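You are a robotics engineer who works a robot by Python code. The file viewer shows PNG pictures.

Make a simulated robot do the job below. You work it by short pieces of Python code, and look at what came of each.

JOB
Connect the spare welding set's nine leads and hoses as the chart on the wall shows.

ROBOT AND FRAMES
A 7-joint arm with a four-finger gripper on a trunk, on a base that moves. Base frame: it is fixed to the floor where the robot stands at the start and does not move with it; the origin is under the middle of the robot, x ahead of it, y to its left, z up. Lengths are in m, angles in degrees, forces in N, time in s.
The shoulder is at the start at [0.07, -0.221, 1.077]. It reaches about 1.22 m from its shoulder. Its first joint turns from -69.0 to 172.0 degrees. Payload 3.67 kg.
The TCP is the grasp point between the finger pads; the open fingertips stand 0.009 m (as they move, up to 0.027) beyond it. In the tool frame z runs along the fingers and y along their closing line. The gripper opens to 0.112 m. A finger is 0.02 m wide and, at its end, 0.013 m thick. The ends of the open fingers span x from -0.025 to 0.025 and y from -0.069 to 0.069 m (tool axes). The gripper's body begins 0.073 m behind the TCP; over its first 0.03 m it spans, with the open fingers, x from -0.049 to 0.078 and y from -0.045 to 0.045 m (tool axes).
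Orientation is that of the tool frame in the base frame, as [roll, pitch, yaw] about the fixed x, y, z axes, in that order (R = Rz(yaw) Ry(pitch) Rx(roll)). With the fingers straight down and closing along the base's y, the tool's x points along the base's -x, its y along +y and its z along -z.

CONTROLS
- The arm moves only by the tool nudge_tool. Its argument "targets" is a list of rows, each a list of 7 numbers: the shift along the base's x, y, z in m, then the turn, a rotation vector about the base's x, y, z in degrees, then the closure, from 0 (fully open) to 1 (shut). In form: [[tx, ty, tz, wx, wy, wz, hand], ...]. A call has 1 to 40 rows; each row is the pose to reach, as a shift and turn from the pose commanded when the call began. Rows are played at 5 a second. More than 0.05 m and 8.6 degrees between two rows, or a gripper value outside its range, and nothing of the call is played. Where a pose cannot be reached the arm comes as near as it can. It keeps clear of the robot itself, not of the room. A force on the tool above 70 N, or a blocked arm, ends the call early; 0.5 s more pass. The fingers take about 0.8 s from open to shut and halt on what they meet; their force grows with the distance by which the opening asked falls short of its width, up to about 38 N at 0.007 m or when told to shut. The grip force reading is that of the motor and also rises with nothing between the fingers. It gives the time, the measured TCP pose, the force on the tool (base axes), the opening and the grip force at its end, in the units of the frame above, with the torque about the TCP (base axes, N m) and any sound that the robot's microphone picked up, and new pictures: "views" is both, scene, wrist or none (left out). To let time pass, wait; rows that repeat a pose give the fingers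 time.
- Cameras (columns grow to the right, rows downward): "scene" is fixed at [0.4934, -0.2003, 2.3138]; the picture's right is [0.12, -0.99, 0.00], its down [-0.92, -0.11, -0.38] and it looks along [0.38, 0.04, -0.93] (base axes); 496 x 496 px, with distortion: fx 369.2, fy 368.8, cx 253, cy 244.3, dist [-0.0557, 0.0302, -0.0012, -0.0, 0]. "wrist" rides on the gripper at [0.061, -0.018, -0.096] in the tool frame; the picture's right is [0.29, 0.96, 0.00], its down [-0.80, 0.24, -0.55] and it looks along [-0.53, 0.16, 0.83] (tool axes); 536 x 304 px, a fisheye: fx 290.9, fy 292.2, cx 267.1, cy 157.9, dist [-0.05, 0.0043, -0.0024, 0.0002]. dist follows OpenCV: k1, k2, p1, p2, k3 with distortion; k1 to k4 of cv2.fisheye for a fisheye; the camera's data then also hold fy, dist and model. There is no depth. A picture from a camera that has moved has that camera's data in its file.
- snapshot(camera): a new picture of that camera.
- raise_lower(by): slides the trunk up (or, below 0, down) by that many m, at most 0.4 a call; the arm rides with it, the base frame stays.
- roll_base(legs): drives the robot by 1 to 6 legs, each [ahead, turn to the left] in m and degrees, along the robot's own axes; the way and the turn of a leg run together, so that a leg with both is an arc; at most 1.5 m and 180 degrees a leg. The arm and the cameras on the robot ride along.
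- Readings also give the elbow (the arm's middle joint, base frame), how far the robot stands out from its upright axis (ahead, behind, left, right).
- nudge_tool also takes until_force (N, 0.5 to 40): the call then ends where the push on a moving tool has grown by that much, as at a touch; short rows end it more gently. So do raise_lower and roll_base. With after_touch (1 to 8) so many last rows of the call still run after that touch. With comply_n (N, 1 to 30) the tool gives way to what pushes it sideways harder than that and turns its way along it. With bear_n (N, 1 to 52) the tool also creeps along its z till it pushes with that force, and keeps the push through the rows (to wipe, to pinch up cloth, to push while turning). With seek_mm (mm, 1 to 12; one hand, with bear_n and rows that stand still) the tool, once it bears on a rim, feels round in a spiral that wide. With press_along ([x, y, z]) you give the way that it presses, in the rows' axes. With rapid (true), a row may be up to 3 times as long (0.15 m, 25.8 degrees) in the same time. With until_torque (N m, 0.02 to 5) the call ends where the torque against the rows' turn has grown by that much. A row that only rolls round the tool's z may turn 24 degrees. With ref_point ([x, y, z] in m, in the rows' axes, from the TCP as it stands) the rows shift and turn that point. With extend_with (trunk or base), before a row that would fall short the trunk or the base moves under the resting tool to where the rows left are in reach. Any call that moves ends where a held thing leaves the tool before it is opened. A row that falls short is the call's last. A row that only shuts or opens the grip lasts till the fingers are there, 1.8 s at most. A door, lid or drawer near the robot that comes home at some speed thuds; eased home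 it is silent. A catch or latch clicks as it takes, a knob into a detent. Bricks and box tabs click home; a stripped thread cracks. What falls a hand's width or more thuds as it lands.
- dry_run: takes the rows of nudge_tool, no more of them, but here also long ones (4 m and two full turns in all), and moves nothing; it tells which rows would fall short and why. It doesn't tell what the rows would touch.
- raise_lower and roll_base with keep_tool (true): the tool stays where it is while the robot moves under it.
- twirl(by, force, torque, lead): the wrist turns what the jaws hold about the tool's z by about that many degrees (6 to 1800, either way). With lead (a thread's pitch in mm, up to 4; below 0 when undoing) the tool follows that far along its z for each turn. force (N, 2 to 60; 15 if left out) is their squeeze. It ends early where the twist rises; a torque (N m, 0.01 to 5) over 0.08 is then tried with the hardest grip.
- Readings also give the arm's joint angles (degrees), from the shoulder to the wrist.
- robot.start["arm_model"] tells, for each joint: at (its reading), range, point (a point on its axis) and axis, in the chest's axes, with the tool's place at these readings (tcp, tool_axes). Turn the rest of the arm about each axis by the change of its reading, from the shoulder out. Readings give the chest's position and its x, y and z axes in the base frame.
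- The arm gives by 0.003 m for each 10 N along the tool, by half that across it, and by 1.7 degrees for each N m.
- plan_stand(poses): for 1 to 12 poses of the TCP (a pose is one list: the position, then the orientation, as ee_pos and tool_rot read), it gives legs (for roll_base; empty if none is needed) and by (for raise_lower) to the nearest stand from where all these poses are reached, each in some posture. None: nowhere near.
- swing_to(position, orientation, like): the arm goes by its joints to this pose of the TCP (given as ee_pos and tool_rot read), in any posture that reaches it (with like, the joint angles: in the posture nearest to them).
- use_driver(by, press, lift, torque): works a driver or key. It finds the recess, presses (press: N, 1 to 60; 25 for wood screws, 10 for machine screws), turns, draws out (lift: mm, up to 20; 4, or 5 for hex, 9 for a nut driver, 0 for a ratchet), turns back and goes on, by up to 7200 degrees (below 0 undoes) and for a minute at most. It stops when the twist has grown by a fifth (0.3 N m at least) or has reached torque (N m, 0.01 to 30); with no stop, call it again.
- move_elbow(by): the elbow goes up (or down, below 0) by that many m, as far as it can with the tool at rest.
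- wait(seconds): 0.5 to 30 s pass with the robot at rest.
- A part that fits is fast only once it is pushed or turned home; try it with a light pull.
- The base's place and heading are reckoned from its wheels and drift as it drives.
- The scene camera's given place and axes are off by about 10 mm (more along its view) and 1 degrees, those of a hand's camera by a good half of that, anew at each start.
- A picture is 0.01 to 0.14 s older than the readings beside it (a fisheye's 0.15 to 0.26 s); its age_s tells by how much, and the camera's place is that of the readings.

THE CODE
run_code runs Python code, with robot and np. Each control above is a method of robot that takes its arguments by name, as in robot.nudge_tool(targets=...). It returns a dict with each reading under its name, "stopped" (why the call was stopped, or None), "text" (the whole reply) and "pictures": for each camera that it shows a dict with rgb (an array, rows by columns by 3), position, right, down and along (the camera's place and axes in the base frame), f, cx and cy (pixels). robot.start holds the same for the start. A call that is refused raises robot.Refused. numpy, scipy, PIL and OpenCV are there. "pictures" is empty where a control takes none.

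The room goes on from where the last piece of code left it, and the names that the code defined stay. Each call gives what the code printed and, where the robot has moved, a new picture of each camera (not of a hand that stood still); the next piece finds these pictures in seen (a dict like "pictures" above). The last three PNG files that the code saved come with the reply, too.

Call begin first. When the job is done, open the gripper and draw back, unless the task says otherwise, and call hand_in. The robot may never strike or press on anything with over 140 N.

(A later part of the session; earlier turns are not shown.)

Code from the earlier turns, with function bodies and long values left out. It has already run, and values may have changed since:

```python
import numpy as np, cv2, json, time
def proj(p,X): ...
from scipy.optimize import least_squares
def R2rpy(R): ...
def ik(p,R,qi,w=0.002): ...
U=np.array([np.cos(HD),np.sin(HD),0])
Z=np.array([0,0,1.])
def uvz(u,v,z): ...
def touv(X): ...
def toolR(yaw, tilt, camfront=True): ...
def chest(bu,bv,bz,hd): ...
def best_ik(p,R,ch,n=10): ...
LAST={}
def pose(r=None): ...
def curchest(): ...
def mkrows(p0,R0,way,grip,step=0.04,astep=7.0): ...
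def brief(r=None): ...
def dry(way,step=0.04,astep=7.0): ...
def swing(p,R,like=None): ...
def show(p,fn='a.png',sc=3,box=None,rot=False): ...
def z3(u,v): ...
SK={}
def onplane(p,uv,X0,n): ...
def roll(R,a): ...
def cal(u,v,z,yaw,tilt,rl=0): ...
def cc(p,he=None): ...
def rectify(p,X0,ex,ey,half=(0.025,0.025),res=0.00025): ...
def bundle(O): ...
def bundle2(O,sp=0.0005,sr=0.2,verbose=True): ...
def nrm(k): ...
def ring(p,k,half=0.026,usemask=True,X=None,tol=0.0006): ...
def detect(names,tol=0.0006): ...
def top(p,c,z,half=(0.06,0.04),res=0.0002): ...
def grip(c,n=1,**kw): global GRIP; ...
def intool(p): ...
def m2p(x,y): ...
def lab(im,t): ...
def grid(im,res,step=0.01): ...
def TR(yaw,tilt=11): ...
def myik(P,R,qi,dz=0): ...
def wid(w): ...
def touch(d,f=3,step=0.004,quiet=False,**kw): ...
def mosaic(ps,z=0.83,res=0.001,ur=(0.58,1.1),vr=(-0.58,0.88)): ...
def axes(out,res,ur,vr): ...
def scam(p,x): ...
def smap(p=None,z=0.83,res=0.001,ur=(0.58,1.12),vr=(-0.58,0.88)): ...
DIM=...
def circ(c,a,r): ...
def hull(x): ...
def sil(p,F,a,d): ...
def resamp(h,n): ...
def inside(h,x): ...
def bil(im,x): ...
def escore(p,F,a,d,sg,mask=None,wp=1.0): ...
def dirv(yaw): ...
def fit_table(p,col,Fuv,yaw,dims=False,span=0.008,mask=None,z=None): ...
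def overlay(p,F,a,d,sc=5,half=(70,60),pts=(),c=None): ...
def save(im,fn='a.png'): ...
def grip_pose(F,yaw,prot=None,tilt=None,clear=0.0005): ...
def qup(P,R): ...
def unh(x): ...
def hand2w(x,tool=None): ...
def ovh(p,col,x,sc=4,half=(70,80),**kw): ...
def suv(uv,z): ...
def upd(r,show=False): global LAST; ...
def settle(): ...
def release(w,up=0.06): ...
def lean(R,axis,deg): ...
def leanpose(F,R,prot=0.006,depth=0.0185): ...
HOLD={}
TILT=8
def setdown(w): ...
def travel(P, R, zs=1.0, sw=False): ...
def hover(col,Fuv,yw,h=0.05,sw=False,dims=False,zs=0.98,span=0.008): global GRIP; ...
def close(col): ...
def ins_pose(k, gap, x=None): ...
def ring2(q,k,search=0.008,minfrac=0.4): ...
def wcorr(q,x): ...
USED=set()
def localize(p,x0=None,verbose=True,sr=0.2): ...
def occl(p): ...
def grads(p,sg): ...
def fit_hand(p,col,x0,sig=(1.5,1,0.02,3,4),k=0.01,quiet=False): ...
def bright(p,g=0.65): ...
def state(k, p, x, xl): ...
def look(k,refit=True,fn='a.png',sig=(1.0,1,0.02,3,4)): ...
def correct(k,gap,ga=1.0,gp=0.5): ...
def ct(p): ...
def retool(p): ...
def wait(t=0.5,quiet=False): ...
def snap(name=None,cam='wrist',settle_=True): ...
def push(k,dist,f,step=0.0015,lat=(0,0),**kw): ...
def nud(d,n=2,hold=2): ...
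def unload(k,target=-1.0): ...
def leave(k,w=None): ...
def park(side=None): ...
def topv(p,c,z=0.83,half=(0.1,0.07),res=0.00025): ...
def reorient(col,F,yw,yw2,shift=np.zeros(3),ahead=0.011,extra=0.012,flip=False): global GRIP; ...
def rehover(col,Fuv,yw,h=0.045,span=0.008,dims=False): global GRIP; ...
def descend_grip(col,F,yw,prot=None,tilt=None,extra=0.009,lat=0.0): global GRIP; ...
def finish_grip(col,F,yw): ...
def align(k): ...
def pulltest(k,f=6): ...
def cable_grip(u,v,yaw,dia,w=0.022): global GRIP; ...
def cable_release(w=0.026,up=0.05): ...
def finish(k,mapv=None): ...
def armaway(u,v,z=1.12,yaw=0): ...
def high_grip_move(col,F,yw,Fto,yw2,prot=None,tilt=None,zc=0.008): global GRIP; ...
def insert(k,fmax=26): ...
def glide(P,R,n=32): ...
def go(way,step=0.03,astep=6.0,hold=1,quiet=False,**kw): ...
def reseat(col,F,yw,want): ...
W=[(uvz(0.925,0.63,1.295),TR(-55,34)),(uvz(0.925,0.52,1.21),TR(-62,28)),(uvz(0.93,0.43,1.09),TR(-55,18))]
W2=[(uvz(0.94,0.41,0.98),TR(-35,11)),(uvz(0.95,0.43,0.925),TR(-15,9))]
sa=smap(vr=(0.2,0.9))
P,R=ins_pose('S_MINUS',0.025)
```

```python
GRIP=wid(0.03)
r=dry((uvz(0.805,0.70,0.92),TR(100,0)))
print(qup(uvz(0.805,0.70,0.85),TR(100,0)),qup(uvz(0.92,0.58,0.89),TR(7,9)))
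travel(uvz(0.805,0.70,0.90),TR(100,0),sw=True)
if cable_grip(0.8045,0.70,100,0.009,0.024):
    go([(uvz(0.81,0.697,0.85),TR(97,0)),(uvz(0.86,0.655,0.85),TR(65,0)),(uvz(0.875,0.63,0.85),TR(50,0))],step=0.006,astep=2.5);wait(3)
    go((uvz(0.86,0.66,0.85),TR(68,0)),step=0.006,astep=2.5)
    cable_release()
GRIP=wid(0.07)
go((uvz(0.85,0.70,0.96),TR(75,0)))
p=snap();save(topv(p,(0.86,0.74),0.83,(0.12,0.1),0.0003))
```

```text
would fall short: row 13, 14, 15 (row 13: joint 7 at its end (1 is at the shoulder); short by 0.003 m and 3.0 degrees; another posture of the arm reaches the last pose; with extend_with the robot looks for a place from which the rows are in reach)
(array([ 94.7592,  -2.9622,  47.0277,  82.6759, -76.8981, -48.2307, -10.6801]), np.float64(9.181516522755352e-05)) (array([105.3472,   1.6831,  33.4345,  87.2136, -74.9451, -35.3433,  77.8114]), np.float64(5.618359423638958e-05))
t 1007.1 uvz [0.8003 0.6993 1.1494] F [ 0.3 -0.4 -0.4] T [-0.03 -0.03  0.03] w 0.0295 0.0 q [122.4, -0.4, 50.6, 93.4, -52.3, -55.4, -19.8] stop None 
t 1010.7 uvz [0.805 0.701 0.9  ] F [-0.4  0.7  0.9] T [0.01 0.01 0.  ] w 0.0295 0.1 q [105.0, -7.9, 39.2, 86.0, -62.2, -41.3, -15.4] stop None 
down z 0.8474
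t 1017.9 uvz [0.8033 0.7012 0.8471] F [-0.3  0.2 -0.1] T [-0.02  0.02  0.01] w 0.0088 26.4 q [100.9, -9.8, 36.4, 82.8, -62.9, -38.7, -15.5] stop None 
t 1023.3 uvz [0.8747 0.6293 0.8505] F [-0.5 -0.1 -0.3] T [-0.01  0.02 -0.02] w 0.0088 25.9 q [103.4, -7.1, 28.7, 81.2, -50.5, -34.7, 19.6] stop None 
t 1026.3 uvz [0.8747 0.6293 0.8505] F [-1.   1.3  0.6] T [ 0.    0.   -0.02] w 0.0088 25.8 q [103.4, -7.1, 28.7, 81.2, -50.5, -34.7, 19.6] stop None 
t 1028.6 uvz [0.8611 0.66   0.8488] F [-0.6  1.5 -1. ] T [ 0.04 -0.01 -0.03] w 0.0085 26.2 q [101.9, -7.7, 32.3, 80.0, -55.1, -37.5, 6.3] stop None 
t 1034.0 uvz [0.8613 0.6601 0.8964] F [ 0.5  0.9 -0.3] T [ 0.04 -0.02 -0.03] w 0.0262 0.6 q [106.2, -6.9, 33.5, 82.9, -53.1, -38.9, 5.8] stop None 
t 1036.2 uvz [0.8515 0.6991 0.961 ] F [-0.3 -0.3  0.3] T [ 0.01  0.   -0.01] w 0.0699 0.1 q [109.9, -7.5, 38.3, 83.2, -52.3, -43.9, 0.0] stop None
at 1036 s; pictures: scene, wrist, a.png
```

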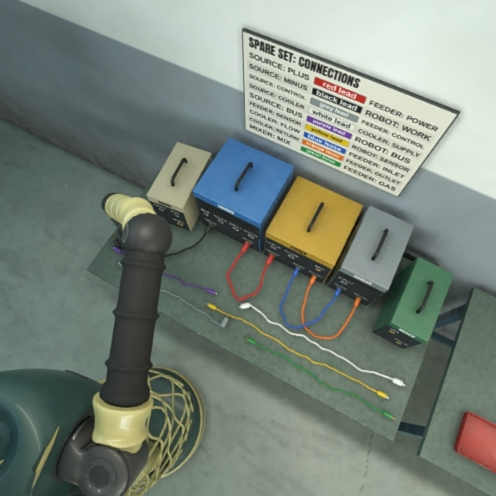

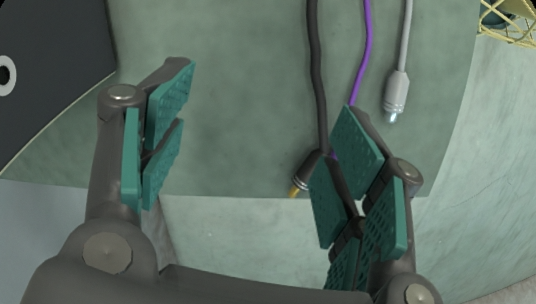

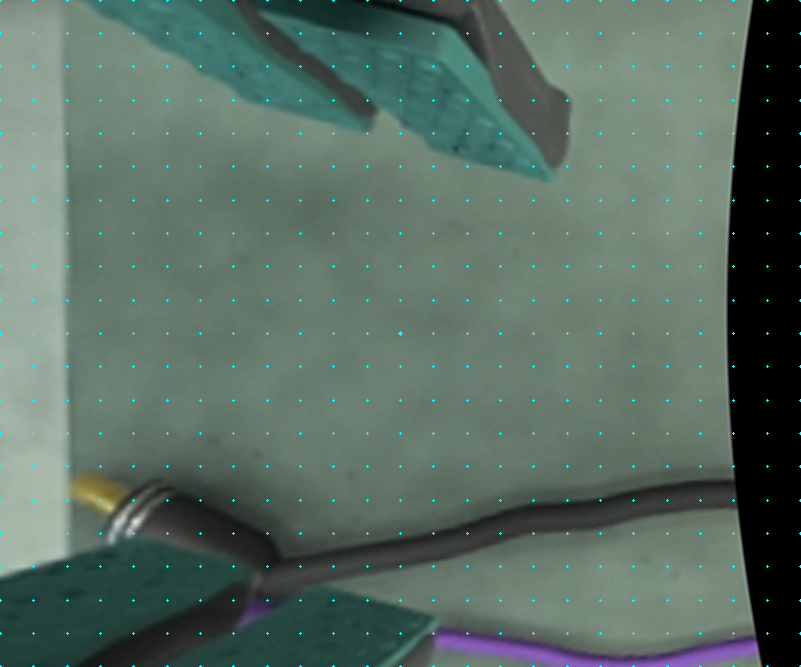

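```python
F,yw,d=rehover('blk',(0.809,0.818),62,span=0.01)
p=snap();save(topv(p,(0.80,0.79),0.83,(0.07,0.05)),'b.png')
```

```text
t 1038.7 uvz [0.7884 0.7832 0.8943] F [ 0.2 -0.1 -0.2] T [ 0.01 -0.03 -0.01] w 0.0453 0.0 q [106.3, -16.7, 35.7, 82.4, -58.2, -31.2, 25.0] stop None 
fit blk F [0.8077 0.8133 0.8324] yaw 61.3 score 2.82
at 1039 s; pictures: scene, wrist, a.png, b.png
```

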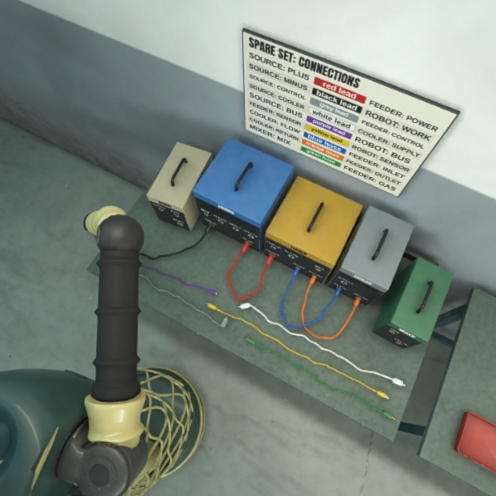

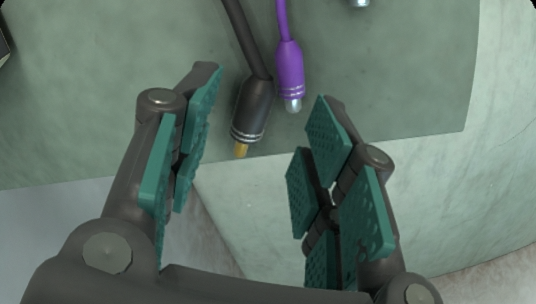

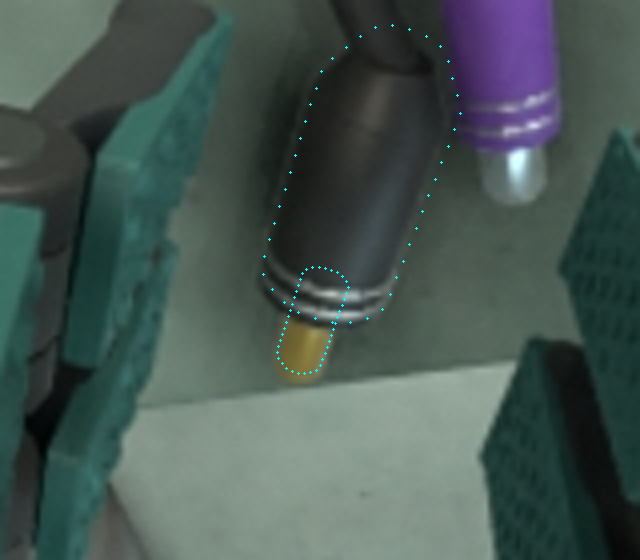

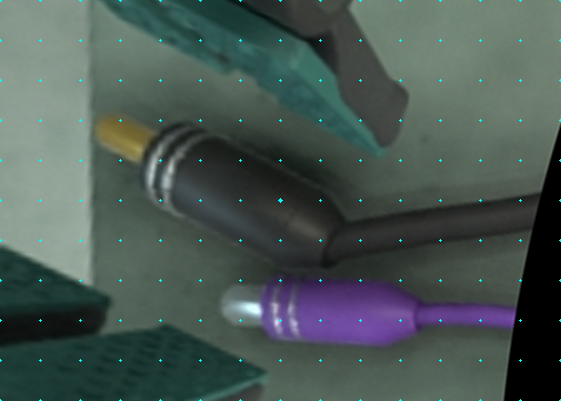

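```python
def nose_grip_move(col,F,yw,Fto,yw2,over=0.018,prot=None,tilt=None):
    global GRIP
    tilt=TILT if tilt is None else tilt;D=2*DIM[col][0];GRIP=wid(D+0.008)
    def ps(F,y,z): P=F+dirv(y)*(0.025-over);P[2]=z;return P,TR(y,0)
    go(ps(F,yw,0.876),step=0.012,quiet=True,until_force=6)
    r=touch(ps(F,yw,0.8445)[0]-pose()[0],3,0.002,quiet=True);settle();print('down z',pose()[0][2])
    if pose()[0][2]>0.853: print('TOO HIGH');return False
    grip(wid(D+0.001),1);grip(wid(D-0.004),2);wait(0.5,True);print('w',LAST['grip_width'],LAST['gripper_force'])
    go([ps(F,yw,0.85),ps(Fto,yw2,0.85)],step=0.006,astep=2,quiet=True)
    grip(wid(D+0.005),2)
    P3,R3=grip_pose(Fto,yw2,prot,tilt);go((P3+Z*0.003,R3),step=0.004,astep=2,quiet=True)
    r=touch(-Z*0.007,3,0.0015,quiet=True);settle();e=pose()[0]-P3;print('down err',(touv(e)*1000).round(1),r['stopped'] is not None)
    return e[2]<0.0028
F=uvz(0.809,0.816,0.8324)
ok=nose_grip_move('blk',F,61.5,uvz(0.875,0.775,0.83),68,prot=0.014,tilt=9)
p=snap();F,yw,d=fit_table(p,'blk',(0.875,0.775),68,span=0.012);save(overlay(bright(p),F,dirv(yw),d,4,(80,80)))
print((F-pose()[0])@dirv(68))
```

```text
down z 0.8472
w 0.0212 11.9
down err [-1.2 -1.7 -0.5] True
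fit blk F [0.8755 0.7719 0.8324] yaw 69.7 score 2.88 
0.04149156146712375
at 1059 s; pictures: scene, wrist, a.png
```

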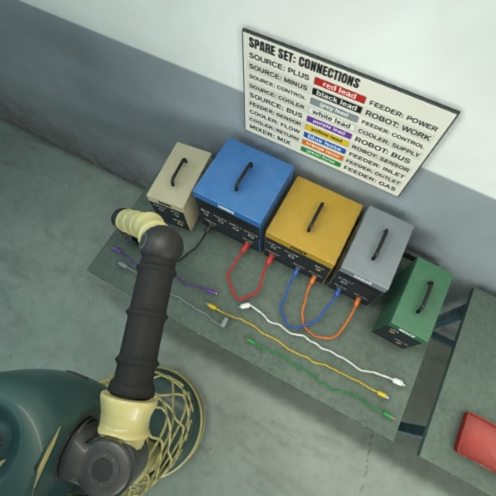

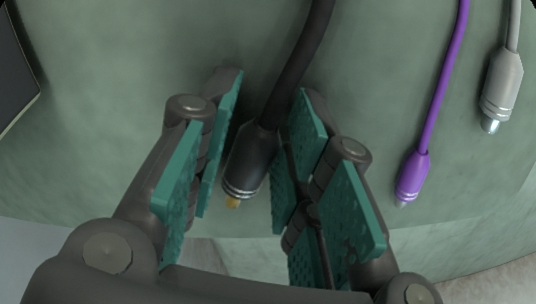

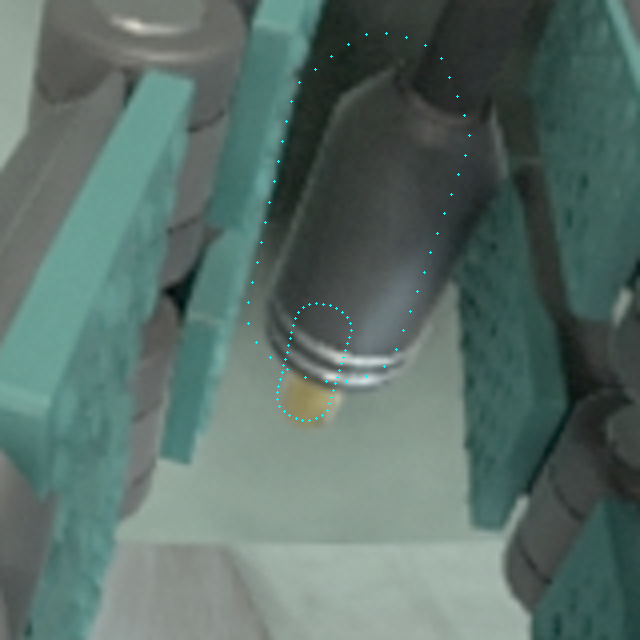

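```python
ok=finish_grip('blk',F,68)
x0=list(HOLD['x0']);x0[0]=28.5
HOLD['x']=HOLD['xg']=fit_hand(HOLD['pic'],'blk',x0,sig=(3,0.7,0.02,0.05,1.0));save(ovh(bright(HOLD['pic']),'blk',HOLD['x'],4),'b.png')
P,R=ins_pose('R_WORK',0.025)
go([(pose()[0]+Z*0.045+U*0.01,TR(60,9)),(uvz(0.885,0.66,0.90),TR(32,9)),(P,R)],step=0.012,astep=4)
align('R_WORK')
```

```text
fit blk F [0.8754 0.7716 0.8324] yaw 69.7 score 2.88 
w 0.0214 36.8 rose 0.9
hand [ 26.16  -0.92 -18.05  -0.01   0.62] score 2.69
x0 [ 26.2   0.  -18.    0.    0. ] hm -18.1 tilt 8.9
hand [ 33.31  -0.76 -18.05   0.     0.63] score 2.82
t 1066.6 uvz [0.9011 0.576  0.8938] F [ 0.   1.3 -0.4] T [-0.02  0.    0.02] w 0.0214 36.9 q [112.8, -8.3, 21.1, 91.0, -55.6, -23.3, 70.2] stop None 
hand [ 34.54  -0.73 -18.05  -1.27   0.19] score 3.52
loc [-1.5  1.8 -1.8] ['R_WORK'] | tip(in,left,up) mm [-24.    1.7  -2.4] yaw,pitch [-0.2 -1.3]
hand [ 34.5   -0.63 -18.05   0.65   1.1 ] score 3.56
loc [-2.4  3.1 -2.4] ['R_WORK'] | tip(in,left,up) mm [-7.3  0.3  0.8] yaw,pitch [0.9 1.2]
hand [ 34.74  -0.55 -18.05   0.19   0.63] score 3.53
loc [-1.6  1.9 -1.7] ['R_WORK'] | tip(in,left,up) mm [-4.7  0.2 -0.3] yaw,pitch [-0.2  0.6]
t 1069.3 uvz [0.9206 0.5776 0.895 ] F [-0.1 -0.1 -0.3] T [0.01 0.02 0.01] w 0.0214 37.0 q [111.6, -7.3, 21.7, 88.4, -55.6, -24.7, 69.0] stop None
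at 1069 s; pictures: scene, wrist, b.png, a.png
```

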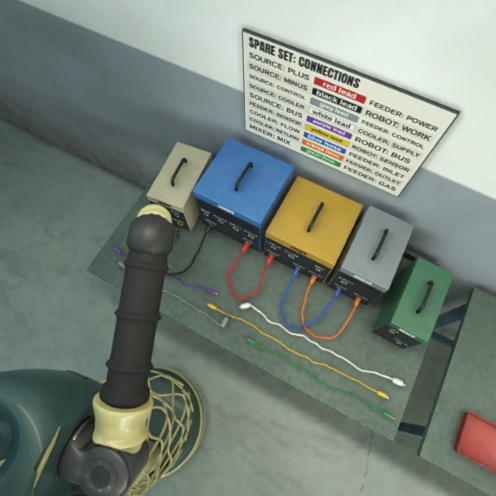

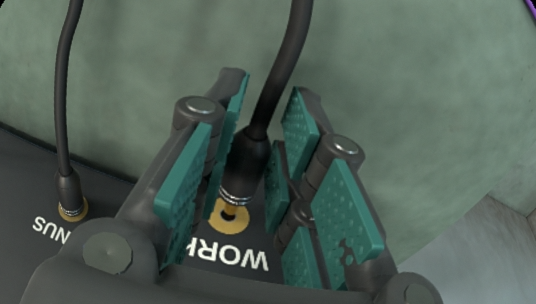

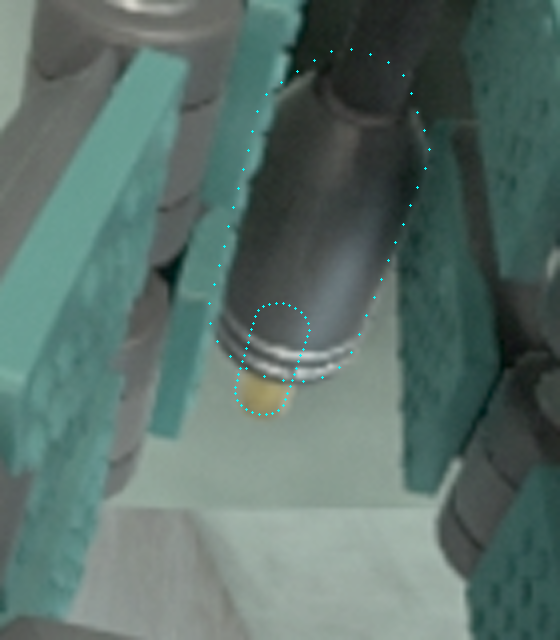

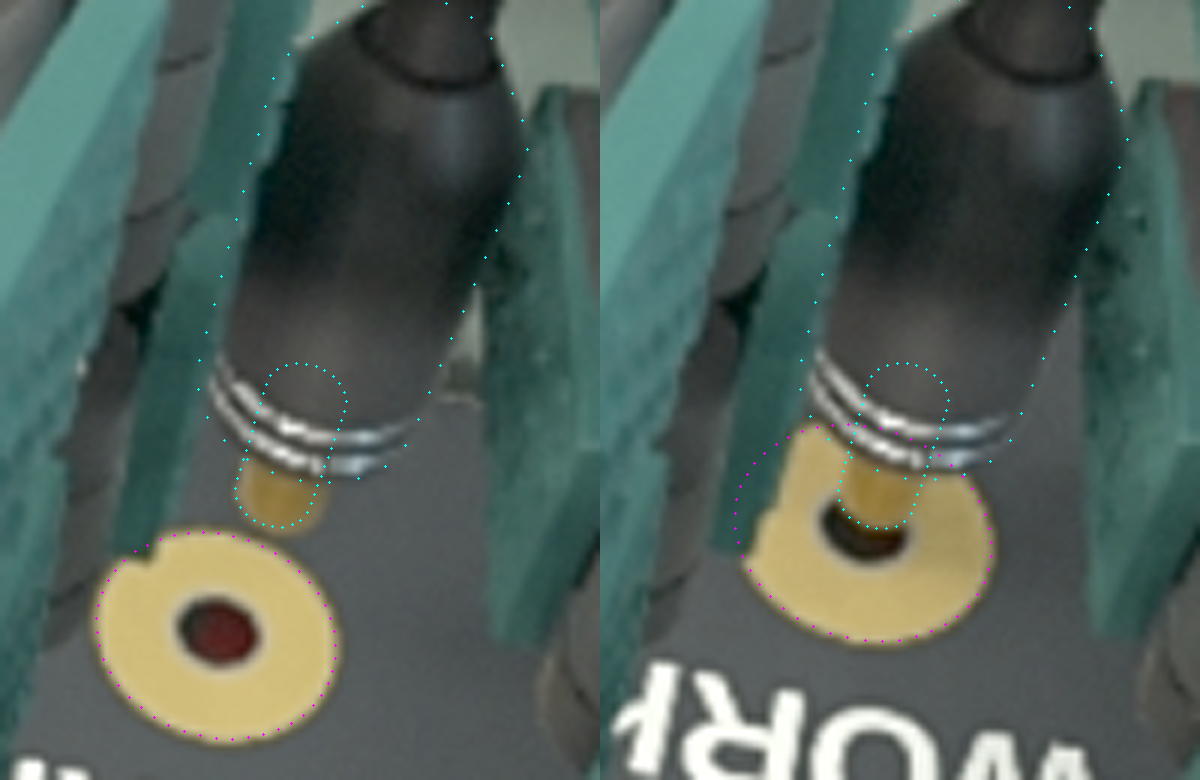

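```python
if finish('R_WORK'): armaway(0.8,-0.35)
```

```text
depth 10.4 [ 3.   0.5 -0.5] None
depth 16.5 of 18.1 F [-16.1  -2.4  -0.7] T [-0.05  0.29 -0.09] heard None 
depth 19.5 of 18.1 F [-15.   -3.    0.1] T [-0.01  0.21 -0.05] heard snap 
no rings
loc [-1.6  1.9 -1.7] [] | tip(in,left,up) mm [18.7 -0.5 -0.2] yaw,pitch [-0.3 -0. ]
pull 7.8 N, moved -0.5 mm
t 1093.0 uvz [0.8566 0.5688 0.9966] F [ 0.8 -0.1 -1.1] T [ 0.02  0.01 -0.03] w 0.0395 0.1 q [124.7, -7.2, 24.1, 102.4, -53.9, -23.9, 72.8] stop None
at 1103 s; pictures: scene, wrist, a.png, b.png
```

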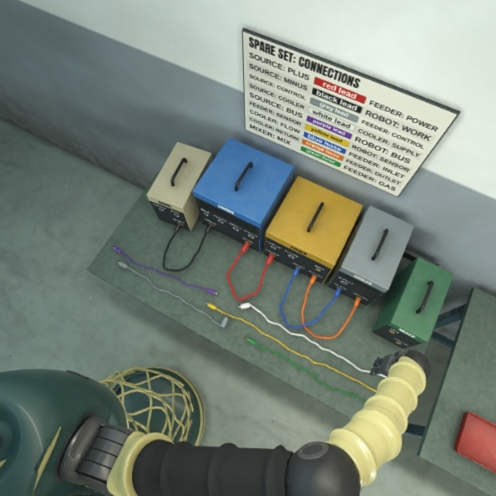

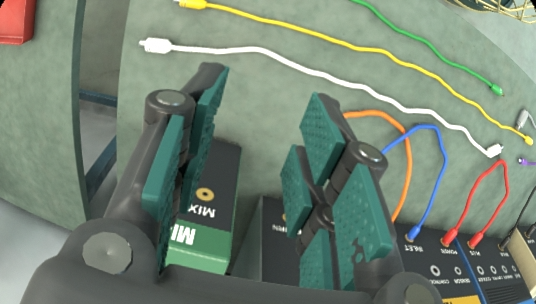

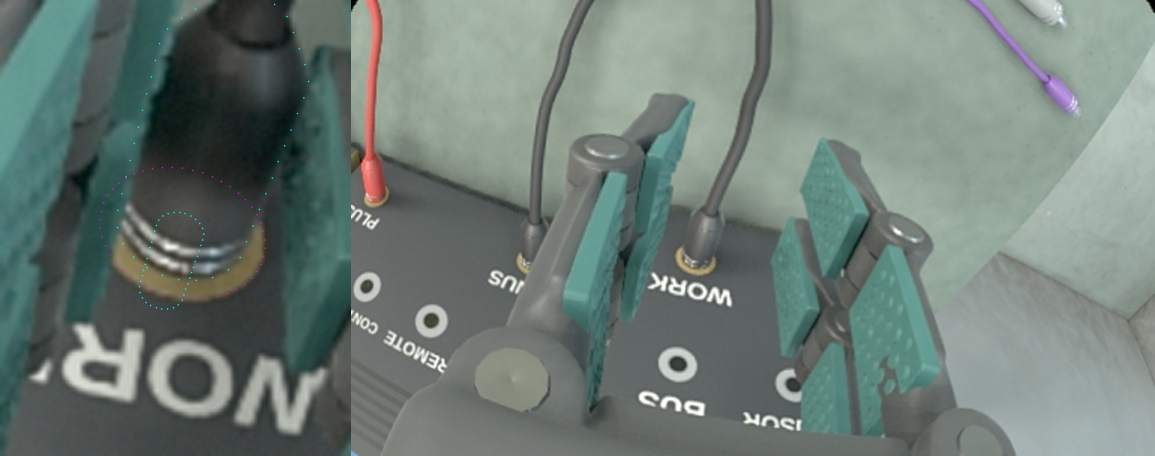

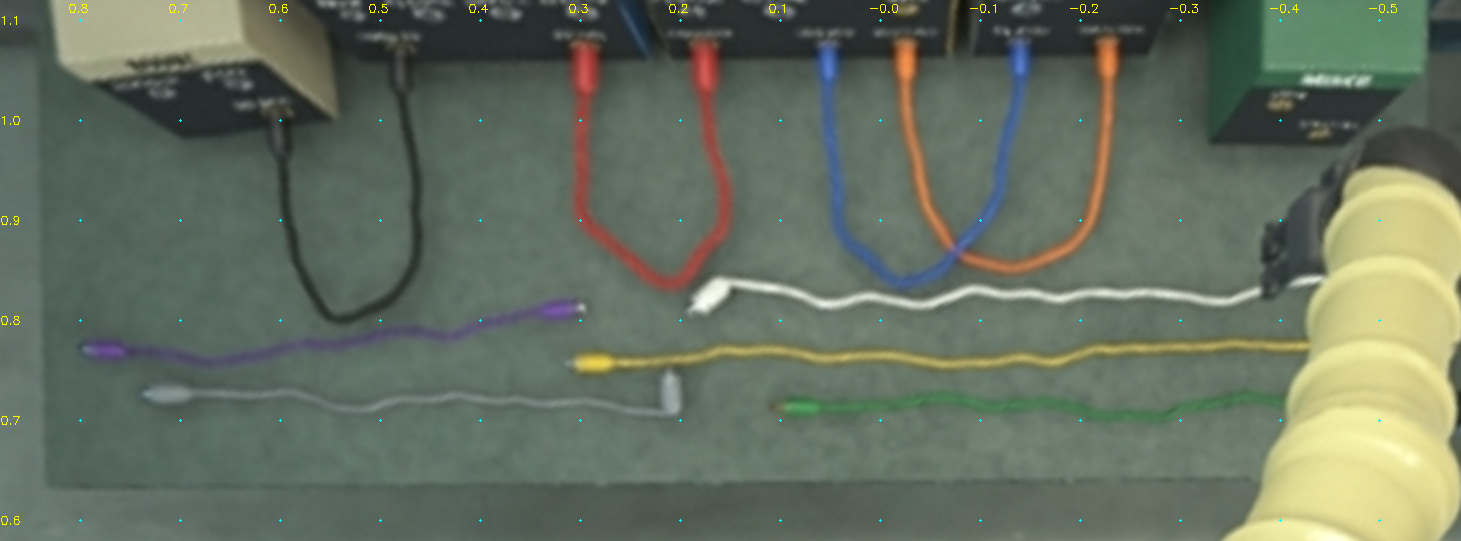

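```python
F,yw,d=hover('pur',(0.812,0.306),-84,sw=True)
ok=descend_grip('pur',F,yw,prot=0.0125)
save(ovh(bright(HOLD['pic']),'pur',HOLD['x'],4),'b.png')
```

```text
t 1115.1 uvz [0.8005 0.3464 1.1496] F [-0.2  0.8 -0.1] T [-0.01 -0.02 -0.02] w 0.0443 0.0 q [146.8, 0.7, 11.0, 120.1, -27.8, -32.3, 127.6] stop None 
t 1118.5 uvz [0.8061 0.3475 0.9005] F [0.1 0.7 0. ] T [-0.02  0.03  0.01] w 0.0443 0.0 q [120.7, -9.1, 3.1, 112.2, -29.7, -11.7, 133.5] stop None 
fit pur F [0.812  0.3035 0.8295] yaw -83.7 score 3.84 
down err [ 1.5 -0.6  1.1] touched
fit pur F [0.8127 0.3036 0.8295] yaw -84.3 score 3.72 
w 0.0154 37.7 rose -0.3
hand [ 23.65  -0.58 -20.78   0.    -1.19] score 3.36
x0 [ 23.3   0.  -20.8   0.    0. ] hm -21.3 tilt 8.4
at 1128 s; pictures: scene, wrist, a.png, b.png
```

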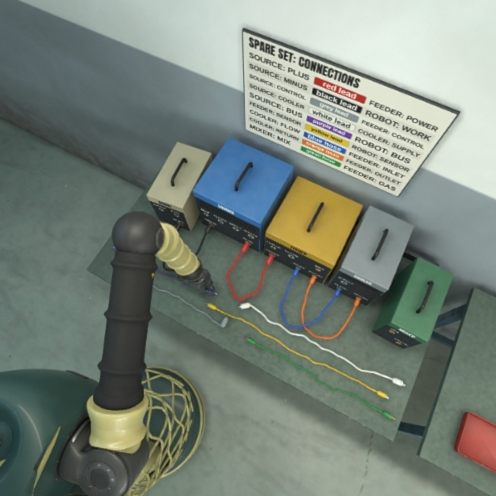

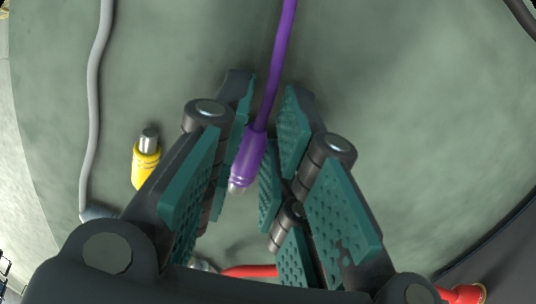

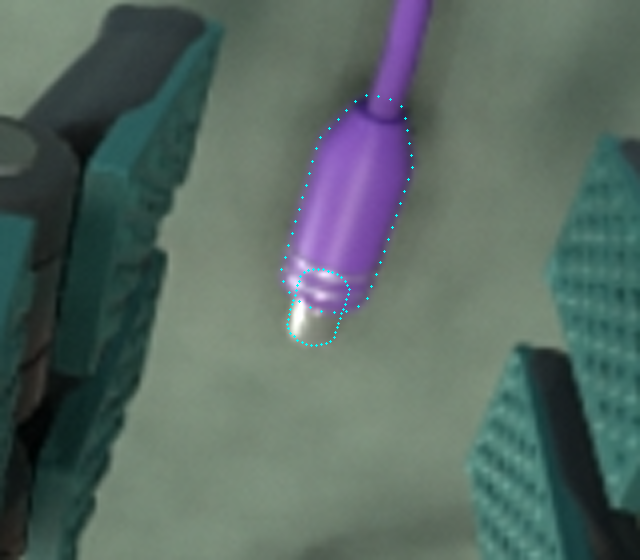

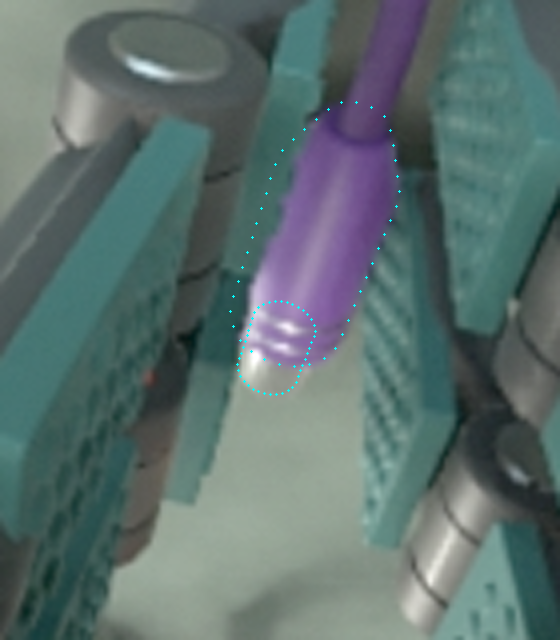

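```python
LOC0=np.r_[uvz(-0.0014,0.0018,-0.0015),0,0,0]
def localize(p,x0=None,verbose=True,sr=0.15):
    q=cc(p);x=LOC0.copy() if x0 is None else x0.copy()
    for it in range(2):
        q2=wcorr(q,x);O=[]
        for k,X in SK.items():
            d=X-q2['position'];L=np.linalg.norm(d)
            if k in USED or k=='M_ARGON' or L>0.4 or d@nrm(k)[0]/L<0.25 or d@q2['along']/L<0.5: continue
            o=ring2(q2,k,0.007 if it==0 else 0.004)
            if o: O.append((k,)+o)
        if not O: print('no rings');return x,O
        X=np.array([SK[o[0]] for o in O]);uv=np.array([o[1] for o in O]);w=np.array([1/(0.2+0.6*(1-o[2])) for o in O])
        r=least_squares(lambda x:np.r_[((proj(wcorr(q,x),X)-uv)*w[:,None]).ravel(),(x[:3]-LOC0[:3])/0.001,x[3:]/np.radians(sr)],x,x_scale=0.001,loss='soft_l1',f_scale=2);x=r.x
    e=proj(wcorr(q,x),X)-uv
    if verbose or np.abs(e).max()>0.7: print('loc',(touv(x[:3])*1000).round(1),[(o[0],round(float(o[2]),2),e_.round(1).tolist()) for o,e_ in zip(O,e)])
    return x,O
P,R=ins_pose('S_BUS',0.025)
go([(uvz(0.83,0.36,0.97),TR(-78,14)),(uvz(0.91,0.42,1.03),TR(-45,14)),(uvz(0.965,0.47,1.0),TR(-10,9)),(P,R)],step=0.012,astep=4)
align('S_BUS')
```

```text
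t 1137.1 uvz [0.9786 0.4811 0.9819] F [ 0.6  0.3 -0.4] T [-0.02 -0.03  0.  ] w 0.0154 37.4 q [116.8, 6.2, 25.3, 90.3, -55.6, -33.4, 62.7] stop None 
hand [ 23.78  -0.31 -20.78   1.2   -0.11] score 3.15
loc [-2.   2.3 -1.8] ['R_BUS', 'S_CONTROL', 'R_SENSOR', 'S_REMOTE', 'S_BUS'] | tip(in,left,up) mm [-28.5   2.5  -1.1] yaw,pitch [0.9 0.9]
hand [ 23.97  -0.57 -20.78   1.49  -1.01] score 3.43
loc [-1.7  1.9 -1.2] ['R_BUS', 'S_CONTROL', 'R_SENSOR', 'S_REMOTE', 'S_BUS'] | tip(in,left,up) mm [-5.9 -0.4  0. ] yaw,pitch [-0.6  1. ]
t 1138.7 uvz [1.0002 0.481  0.983 ] F [ 0.2 -0.6 -0.2] T [ 0.01 -0.01  0.  ] w 0.0154 38.0 q [115.2, 7.3, 26.4, 86.8, -54.0, -35.6, 59.6] stop None
at 1139 s; pictures: scene, wrist, a.png
```

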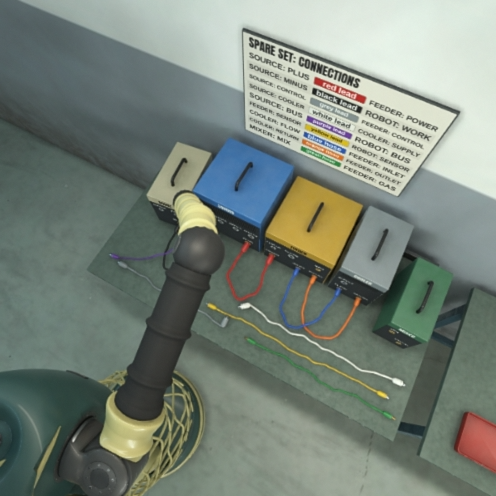

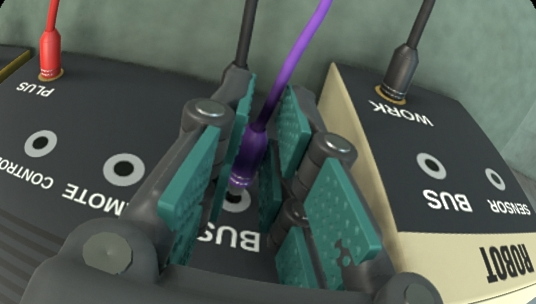

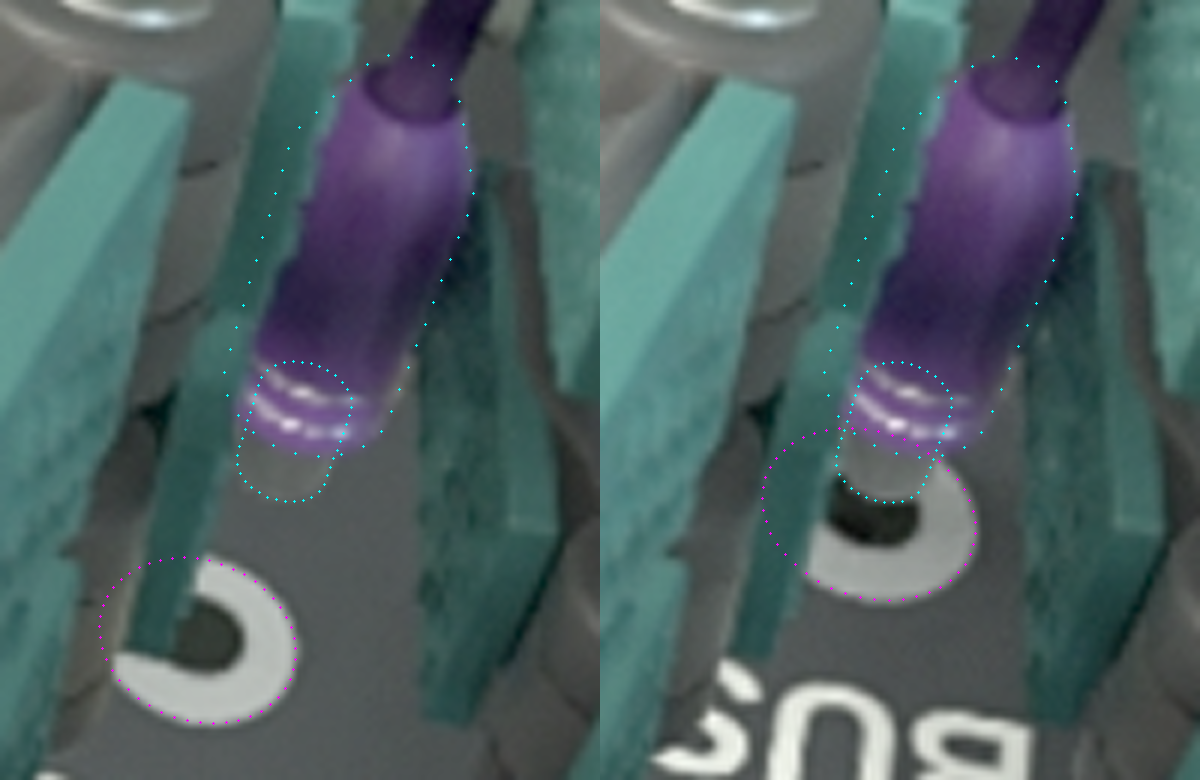

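```python
if finish('S_BUS'):
    GRIP=wid(0.045);go((uvz(0.78,0.62,1.05),TR(30,0)),quiet=True)
    p=snap();save(topv(p,(0.77,0.74),0.828,(0.12,0.09),0.0003),'b.png')
```

```text
depth 6.8 [ 0.4 -1.6 -2.1] None
depth 12.1 of 11.0 F [-13.9  -1.9  -0.6] T [-0.07  0.22 -0.05] heard snap 
loc [-1.1  2.9 -1.2] ['R_BUS', 'S_CONTROL', 'R_SENSOR', 'S_REMOTE'] | tip(in,left,up) mm [11.4 -0.5  0.2] yaw,pitch [-0.6  0.4]
pull 8.1 N, moved -1.8 mm
NOT DONE
at 1153 s; pictures: scene, wrist, a.png
```

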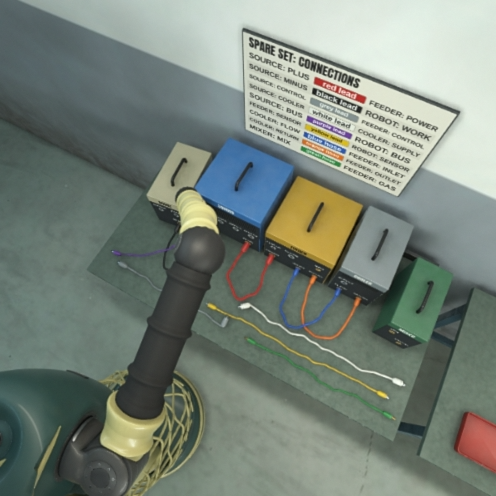

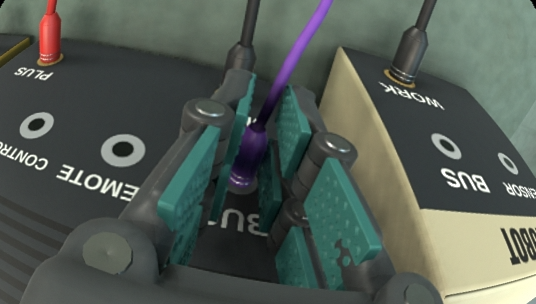

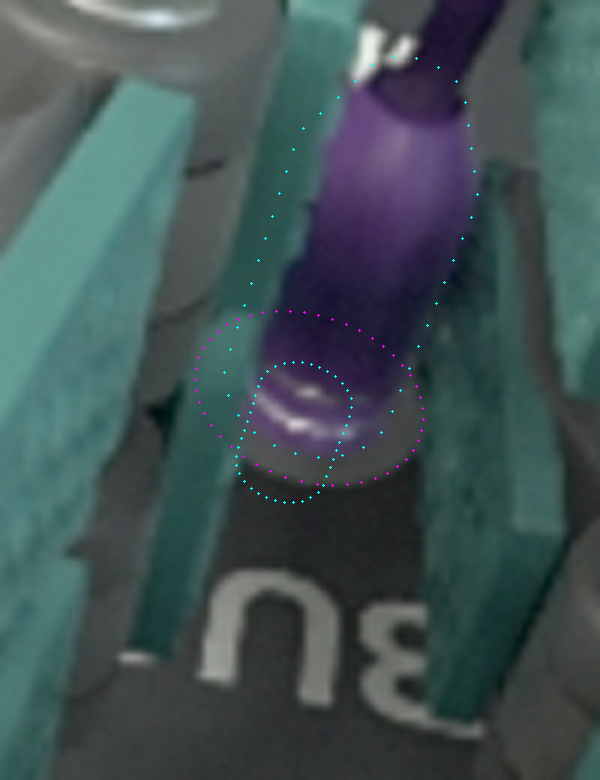

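```python
wait();t,an=look('S_BUS',refit=False)
if t[0]>10:
    p=leave('S_BUS');show(bright(p),'a.png',1.6)
    GRIP=wid(0.045);go((uvz(0.78,0.62,1.05),TR(30,0)),quiet=True)
    p=snap();save(topv(p,(0.77,0.74),0.828,(0.12,0.09),0.0003),'b.png')
```

```text
t 1153.2 uvz [1.0162 0.4813 0.9829] F [ 8.2 -0.9 -1.1] T [-0.   -0.11 -0.06] w 0.0154 37.7 q [114.5, 7.2, 26.5, 84.4, -52.9, -36.4, 57.8] stop None 
loc [-1.8  3.  -1.9] ['R_BUS', 'S_CONTROL', 'R_SENSOR', 'S_REMOTE'] | tip(in,left,up) mm [10.1 -0.5  0.3] yaw,pitch [-0.7  1.2]
t 1161.4 uvz [0.9279 0.4785 1.0844] F [ 0.3  0.2 -0.4] T [ 0.02  0.01 -0.01] w 0.0338 0.0 q [128.0, 7.8, 26.8, 100.2, -52.0, -36.0, 63.8] stop None
at 1164 s; pictures: scene, wrist, a.png, b.png
```

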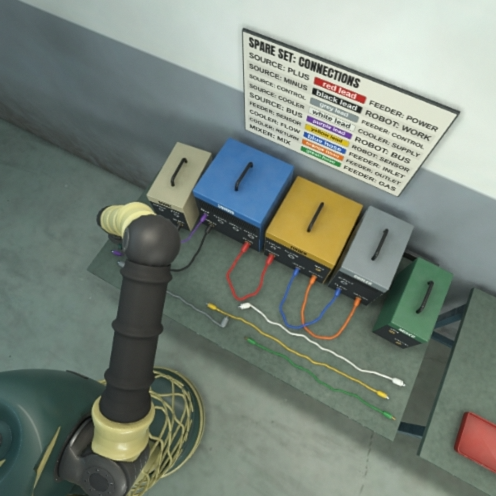

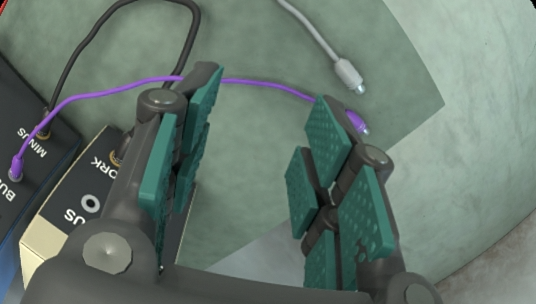

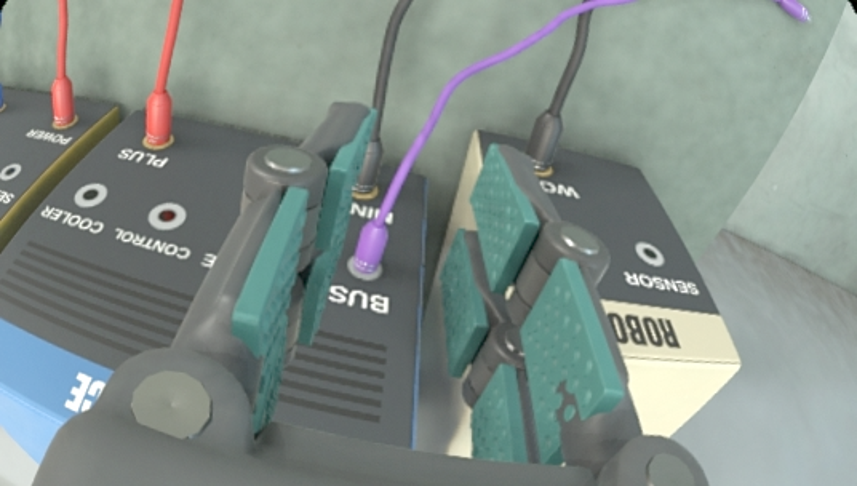

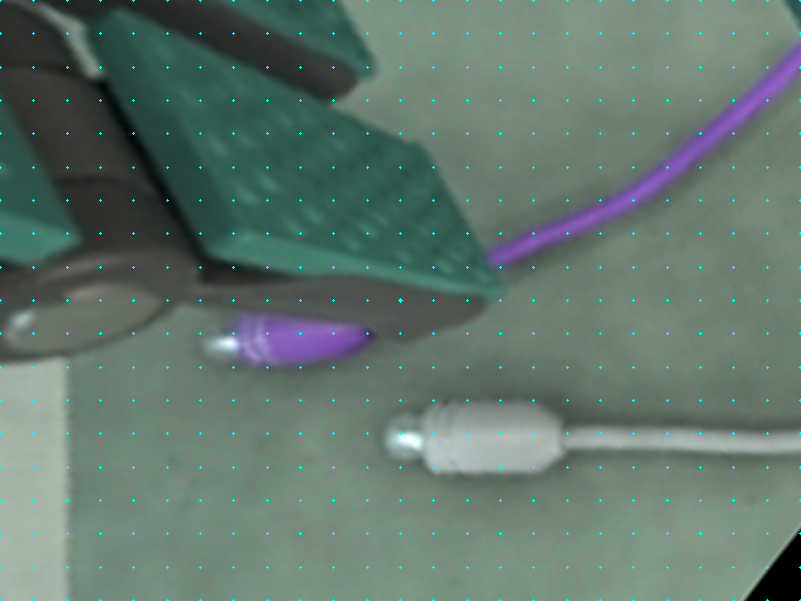

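```python
def leave(k,w=None):
    n,l=nrm(k);w=w or 2*DIM[HOLD['col']][0]+0.018
    unload(k,-6);unload(k,-1.5);grip(wid(w),2);wait(0.5,True)
    p0=pose()[0];go([(p0-n*0.006+Z*0.012,None),(p0-n*0.02+Z*0.05,None)],step=0.01,until_force=8,quiet=True)
    USED.add(k);HOLD['xl']=None
    go((p0-n*0.09+Z*0.10,None),quiet=True);brief();return snap()
def pulltest(k,f=5):
    n,l=nrm(k);unload(k);p0=pose()[0]
    for i in range(4):
        r=nud(-n*0.0013);wait(0.5,True);F=np.array(LAST['force'])@n
        if F>f: break
    d=(pose()[0]-p0)@n*1000;print('pull %.1f N, moved %.1f mm'%(F,d));return F>f-1 and d>-2.6
F,yw,d=rehover('pur',(0.757,0.785),96)
ok=descend_grip('pur',F,yw+3,prot=0.0135,extra=0.008)
if ok:
    P,R=ins_pose('R_BUS',0.025)
    go([(uvz(0.78,0.735,0.93),TR(90,12)),(uvz(0.85,0.68,0.99),TR(50,12)),(uvz(0.90,0.60,0.995),TR(15,9)),(P,R)],step=0.012,astep=4)
    align('R_BUS')
```

```text
t 1167.6 uvz [0.7613 0.7447 0.8968] F [0.4 0.4 0.1] T [0.01 0.   0.01] w 0.0443 0.0 q [102.3, -6.2, 45.0, 89.3, -71.7, -37.4, -2.8] stop None 
fit pur F [0.7575 0.7842 0.8295] yaw 97.3 score 3.76 
down err [-0.6  1.   0.2] touched
fit pur F [0.7557 0.7845 0.8295] yaw 97.3 score 3.46 
w 0.0156 37.5 rose 0.3
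hand [ 26.88  -0.27 -20.71   0.    -0.04] score 3.34
x0 [ 26.3   0.  -20.7   0.    0. ] hm -20.0 tilt 8.2
t 1185.3 uvz [0.9126 0.5757 0.9807] F [-0.2 -0.7 -0.3] T [ 0.02  0.02 -0.03] w 0.0156 37.2 q [118.4, -2.6, 27.3, 93.0, -54.7, -31.0, 66.1] stop None 
hand [ 27.32  -0.51 -20.71   0.93   0.68] score 3.31
loc [-1.7  2.9 -1.8] ['R_BUS', 'S_REMOTE'] | tip(in,left,up) mm [-27.7   1.9  -1.2] yaw,pitch [0.8 1.1]
hand [ 27.63  -0.41 -20.71   0.45  -0.16] score 3.62
loc [-1.3  2.1 -1.2] ['R_BUS', 'S_REMOTE'] | tip(in,left,up) mm [-6.  -1.  -0.6] yaw,pitch [-1.1  0.1]
hand [ 27.67  -0.42 -20.71   0.34  -0.31] score 3.57
loc [-2.   2.4 -1.8] ['R_BUS', 'S_REMOTE'] | tip(in,left,up) mm [-5.1  0.6 -0. ] yaw,pitch [-0.4 -0.1]
t 1188.1 uvz [0.9356 0.5794 0.9828] F [ 0.4  0.1 -0.7] T [ 0.02 -0.   -0.03] w 0.0156 37.8 q [116.7, -1.0, 28.9, 89.4, -53.9, -34.5, 63.1] stop None
at 1188 s; pictures: scene, wrist, a.png
```

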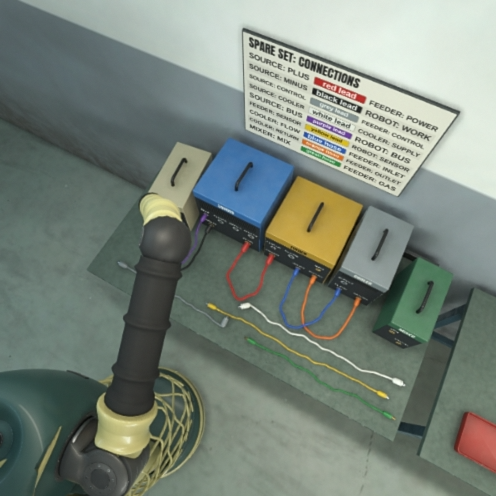

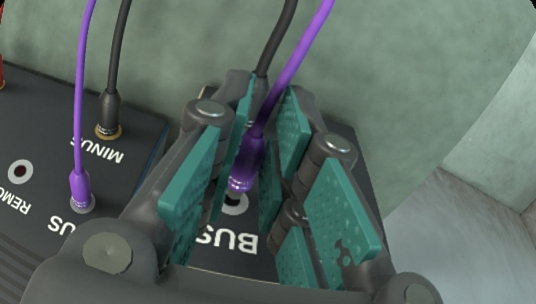

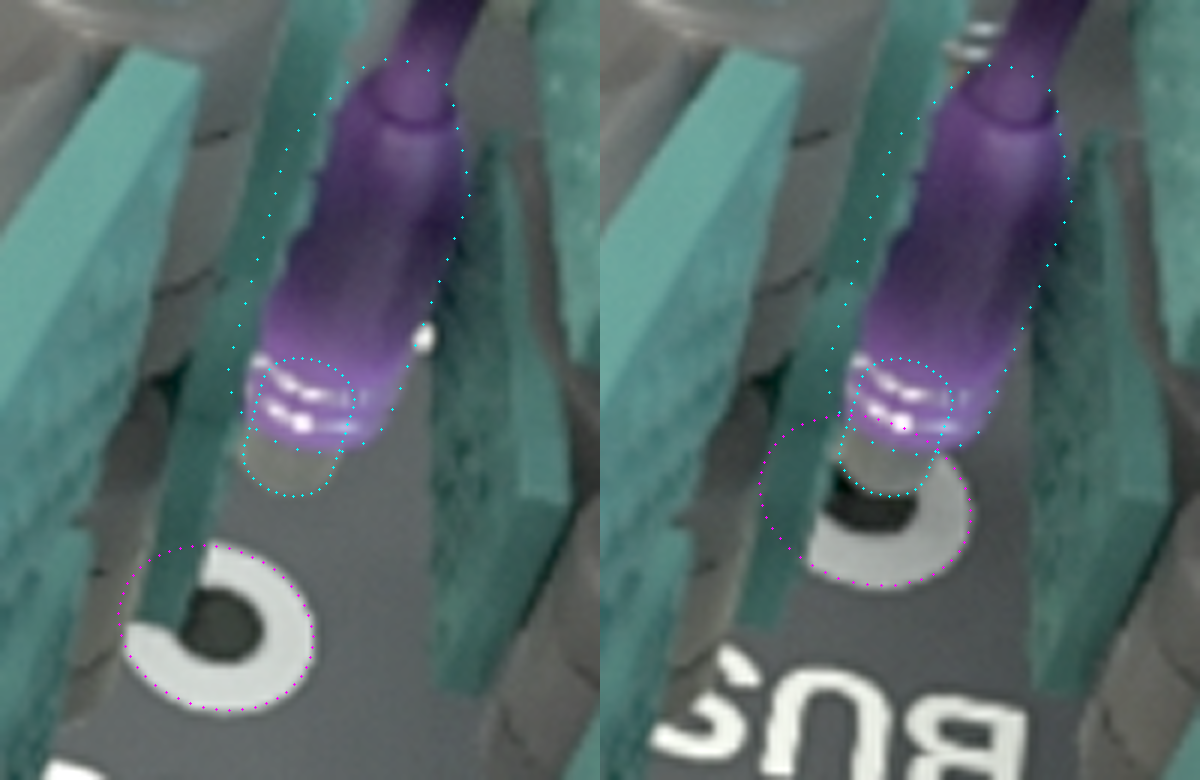

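```python
if finish('R_BUS'): armaway(0.8,-0.4,1.15)
```

```text
depth 5.7 [0.  0.2 1.7] None
depth 10.5 of 11.0 F [-12.6  -2.    1.1] T [-0.04  0.18  0.02] heard snap 
loc [-1.   2.1 -1.2] ['S_REMOTE'] | tip(in,left,up) mm [12.5 -1.  -0.7] yaw,pitch [-0.3 -0.8]
pull 5.8 N, moved 1.4 mm
t 1210.5 uvz [0.8639 0.5669 1.084 ] F [ 0.9  0.2 -0.4] T [ 0.03 -0.01  0.  ] w 0.0335 0.1 q [129.6, 0.1, 30.9, 102.8, -51.2, -34.4, 66.6] stop None
at 1220 s; pictures: scene, wrist, a.png, b.png
```

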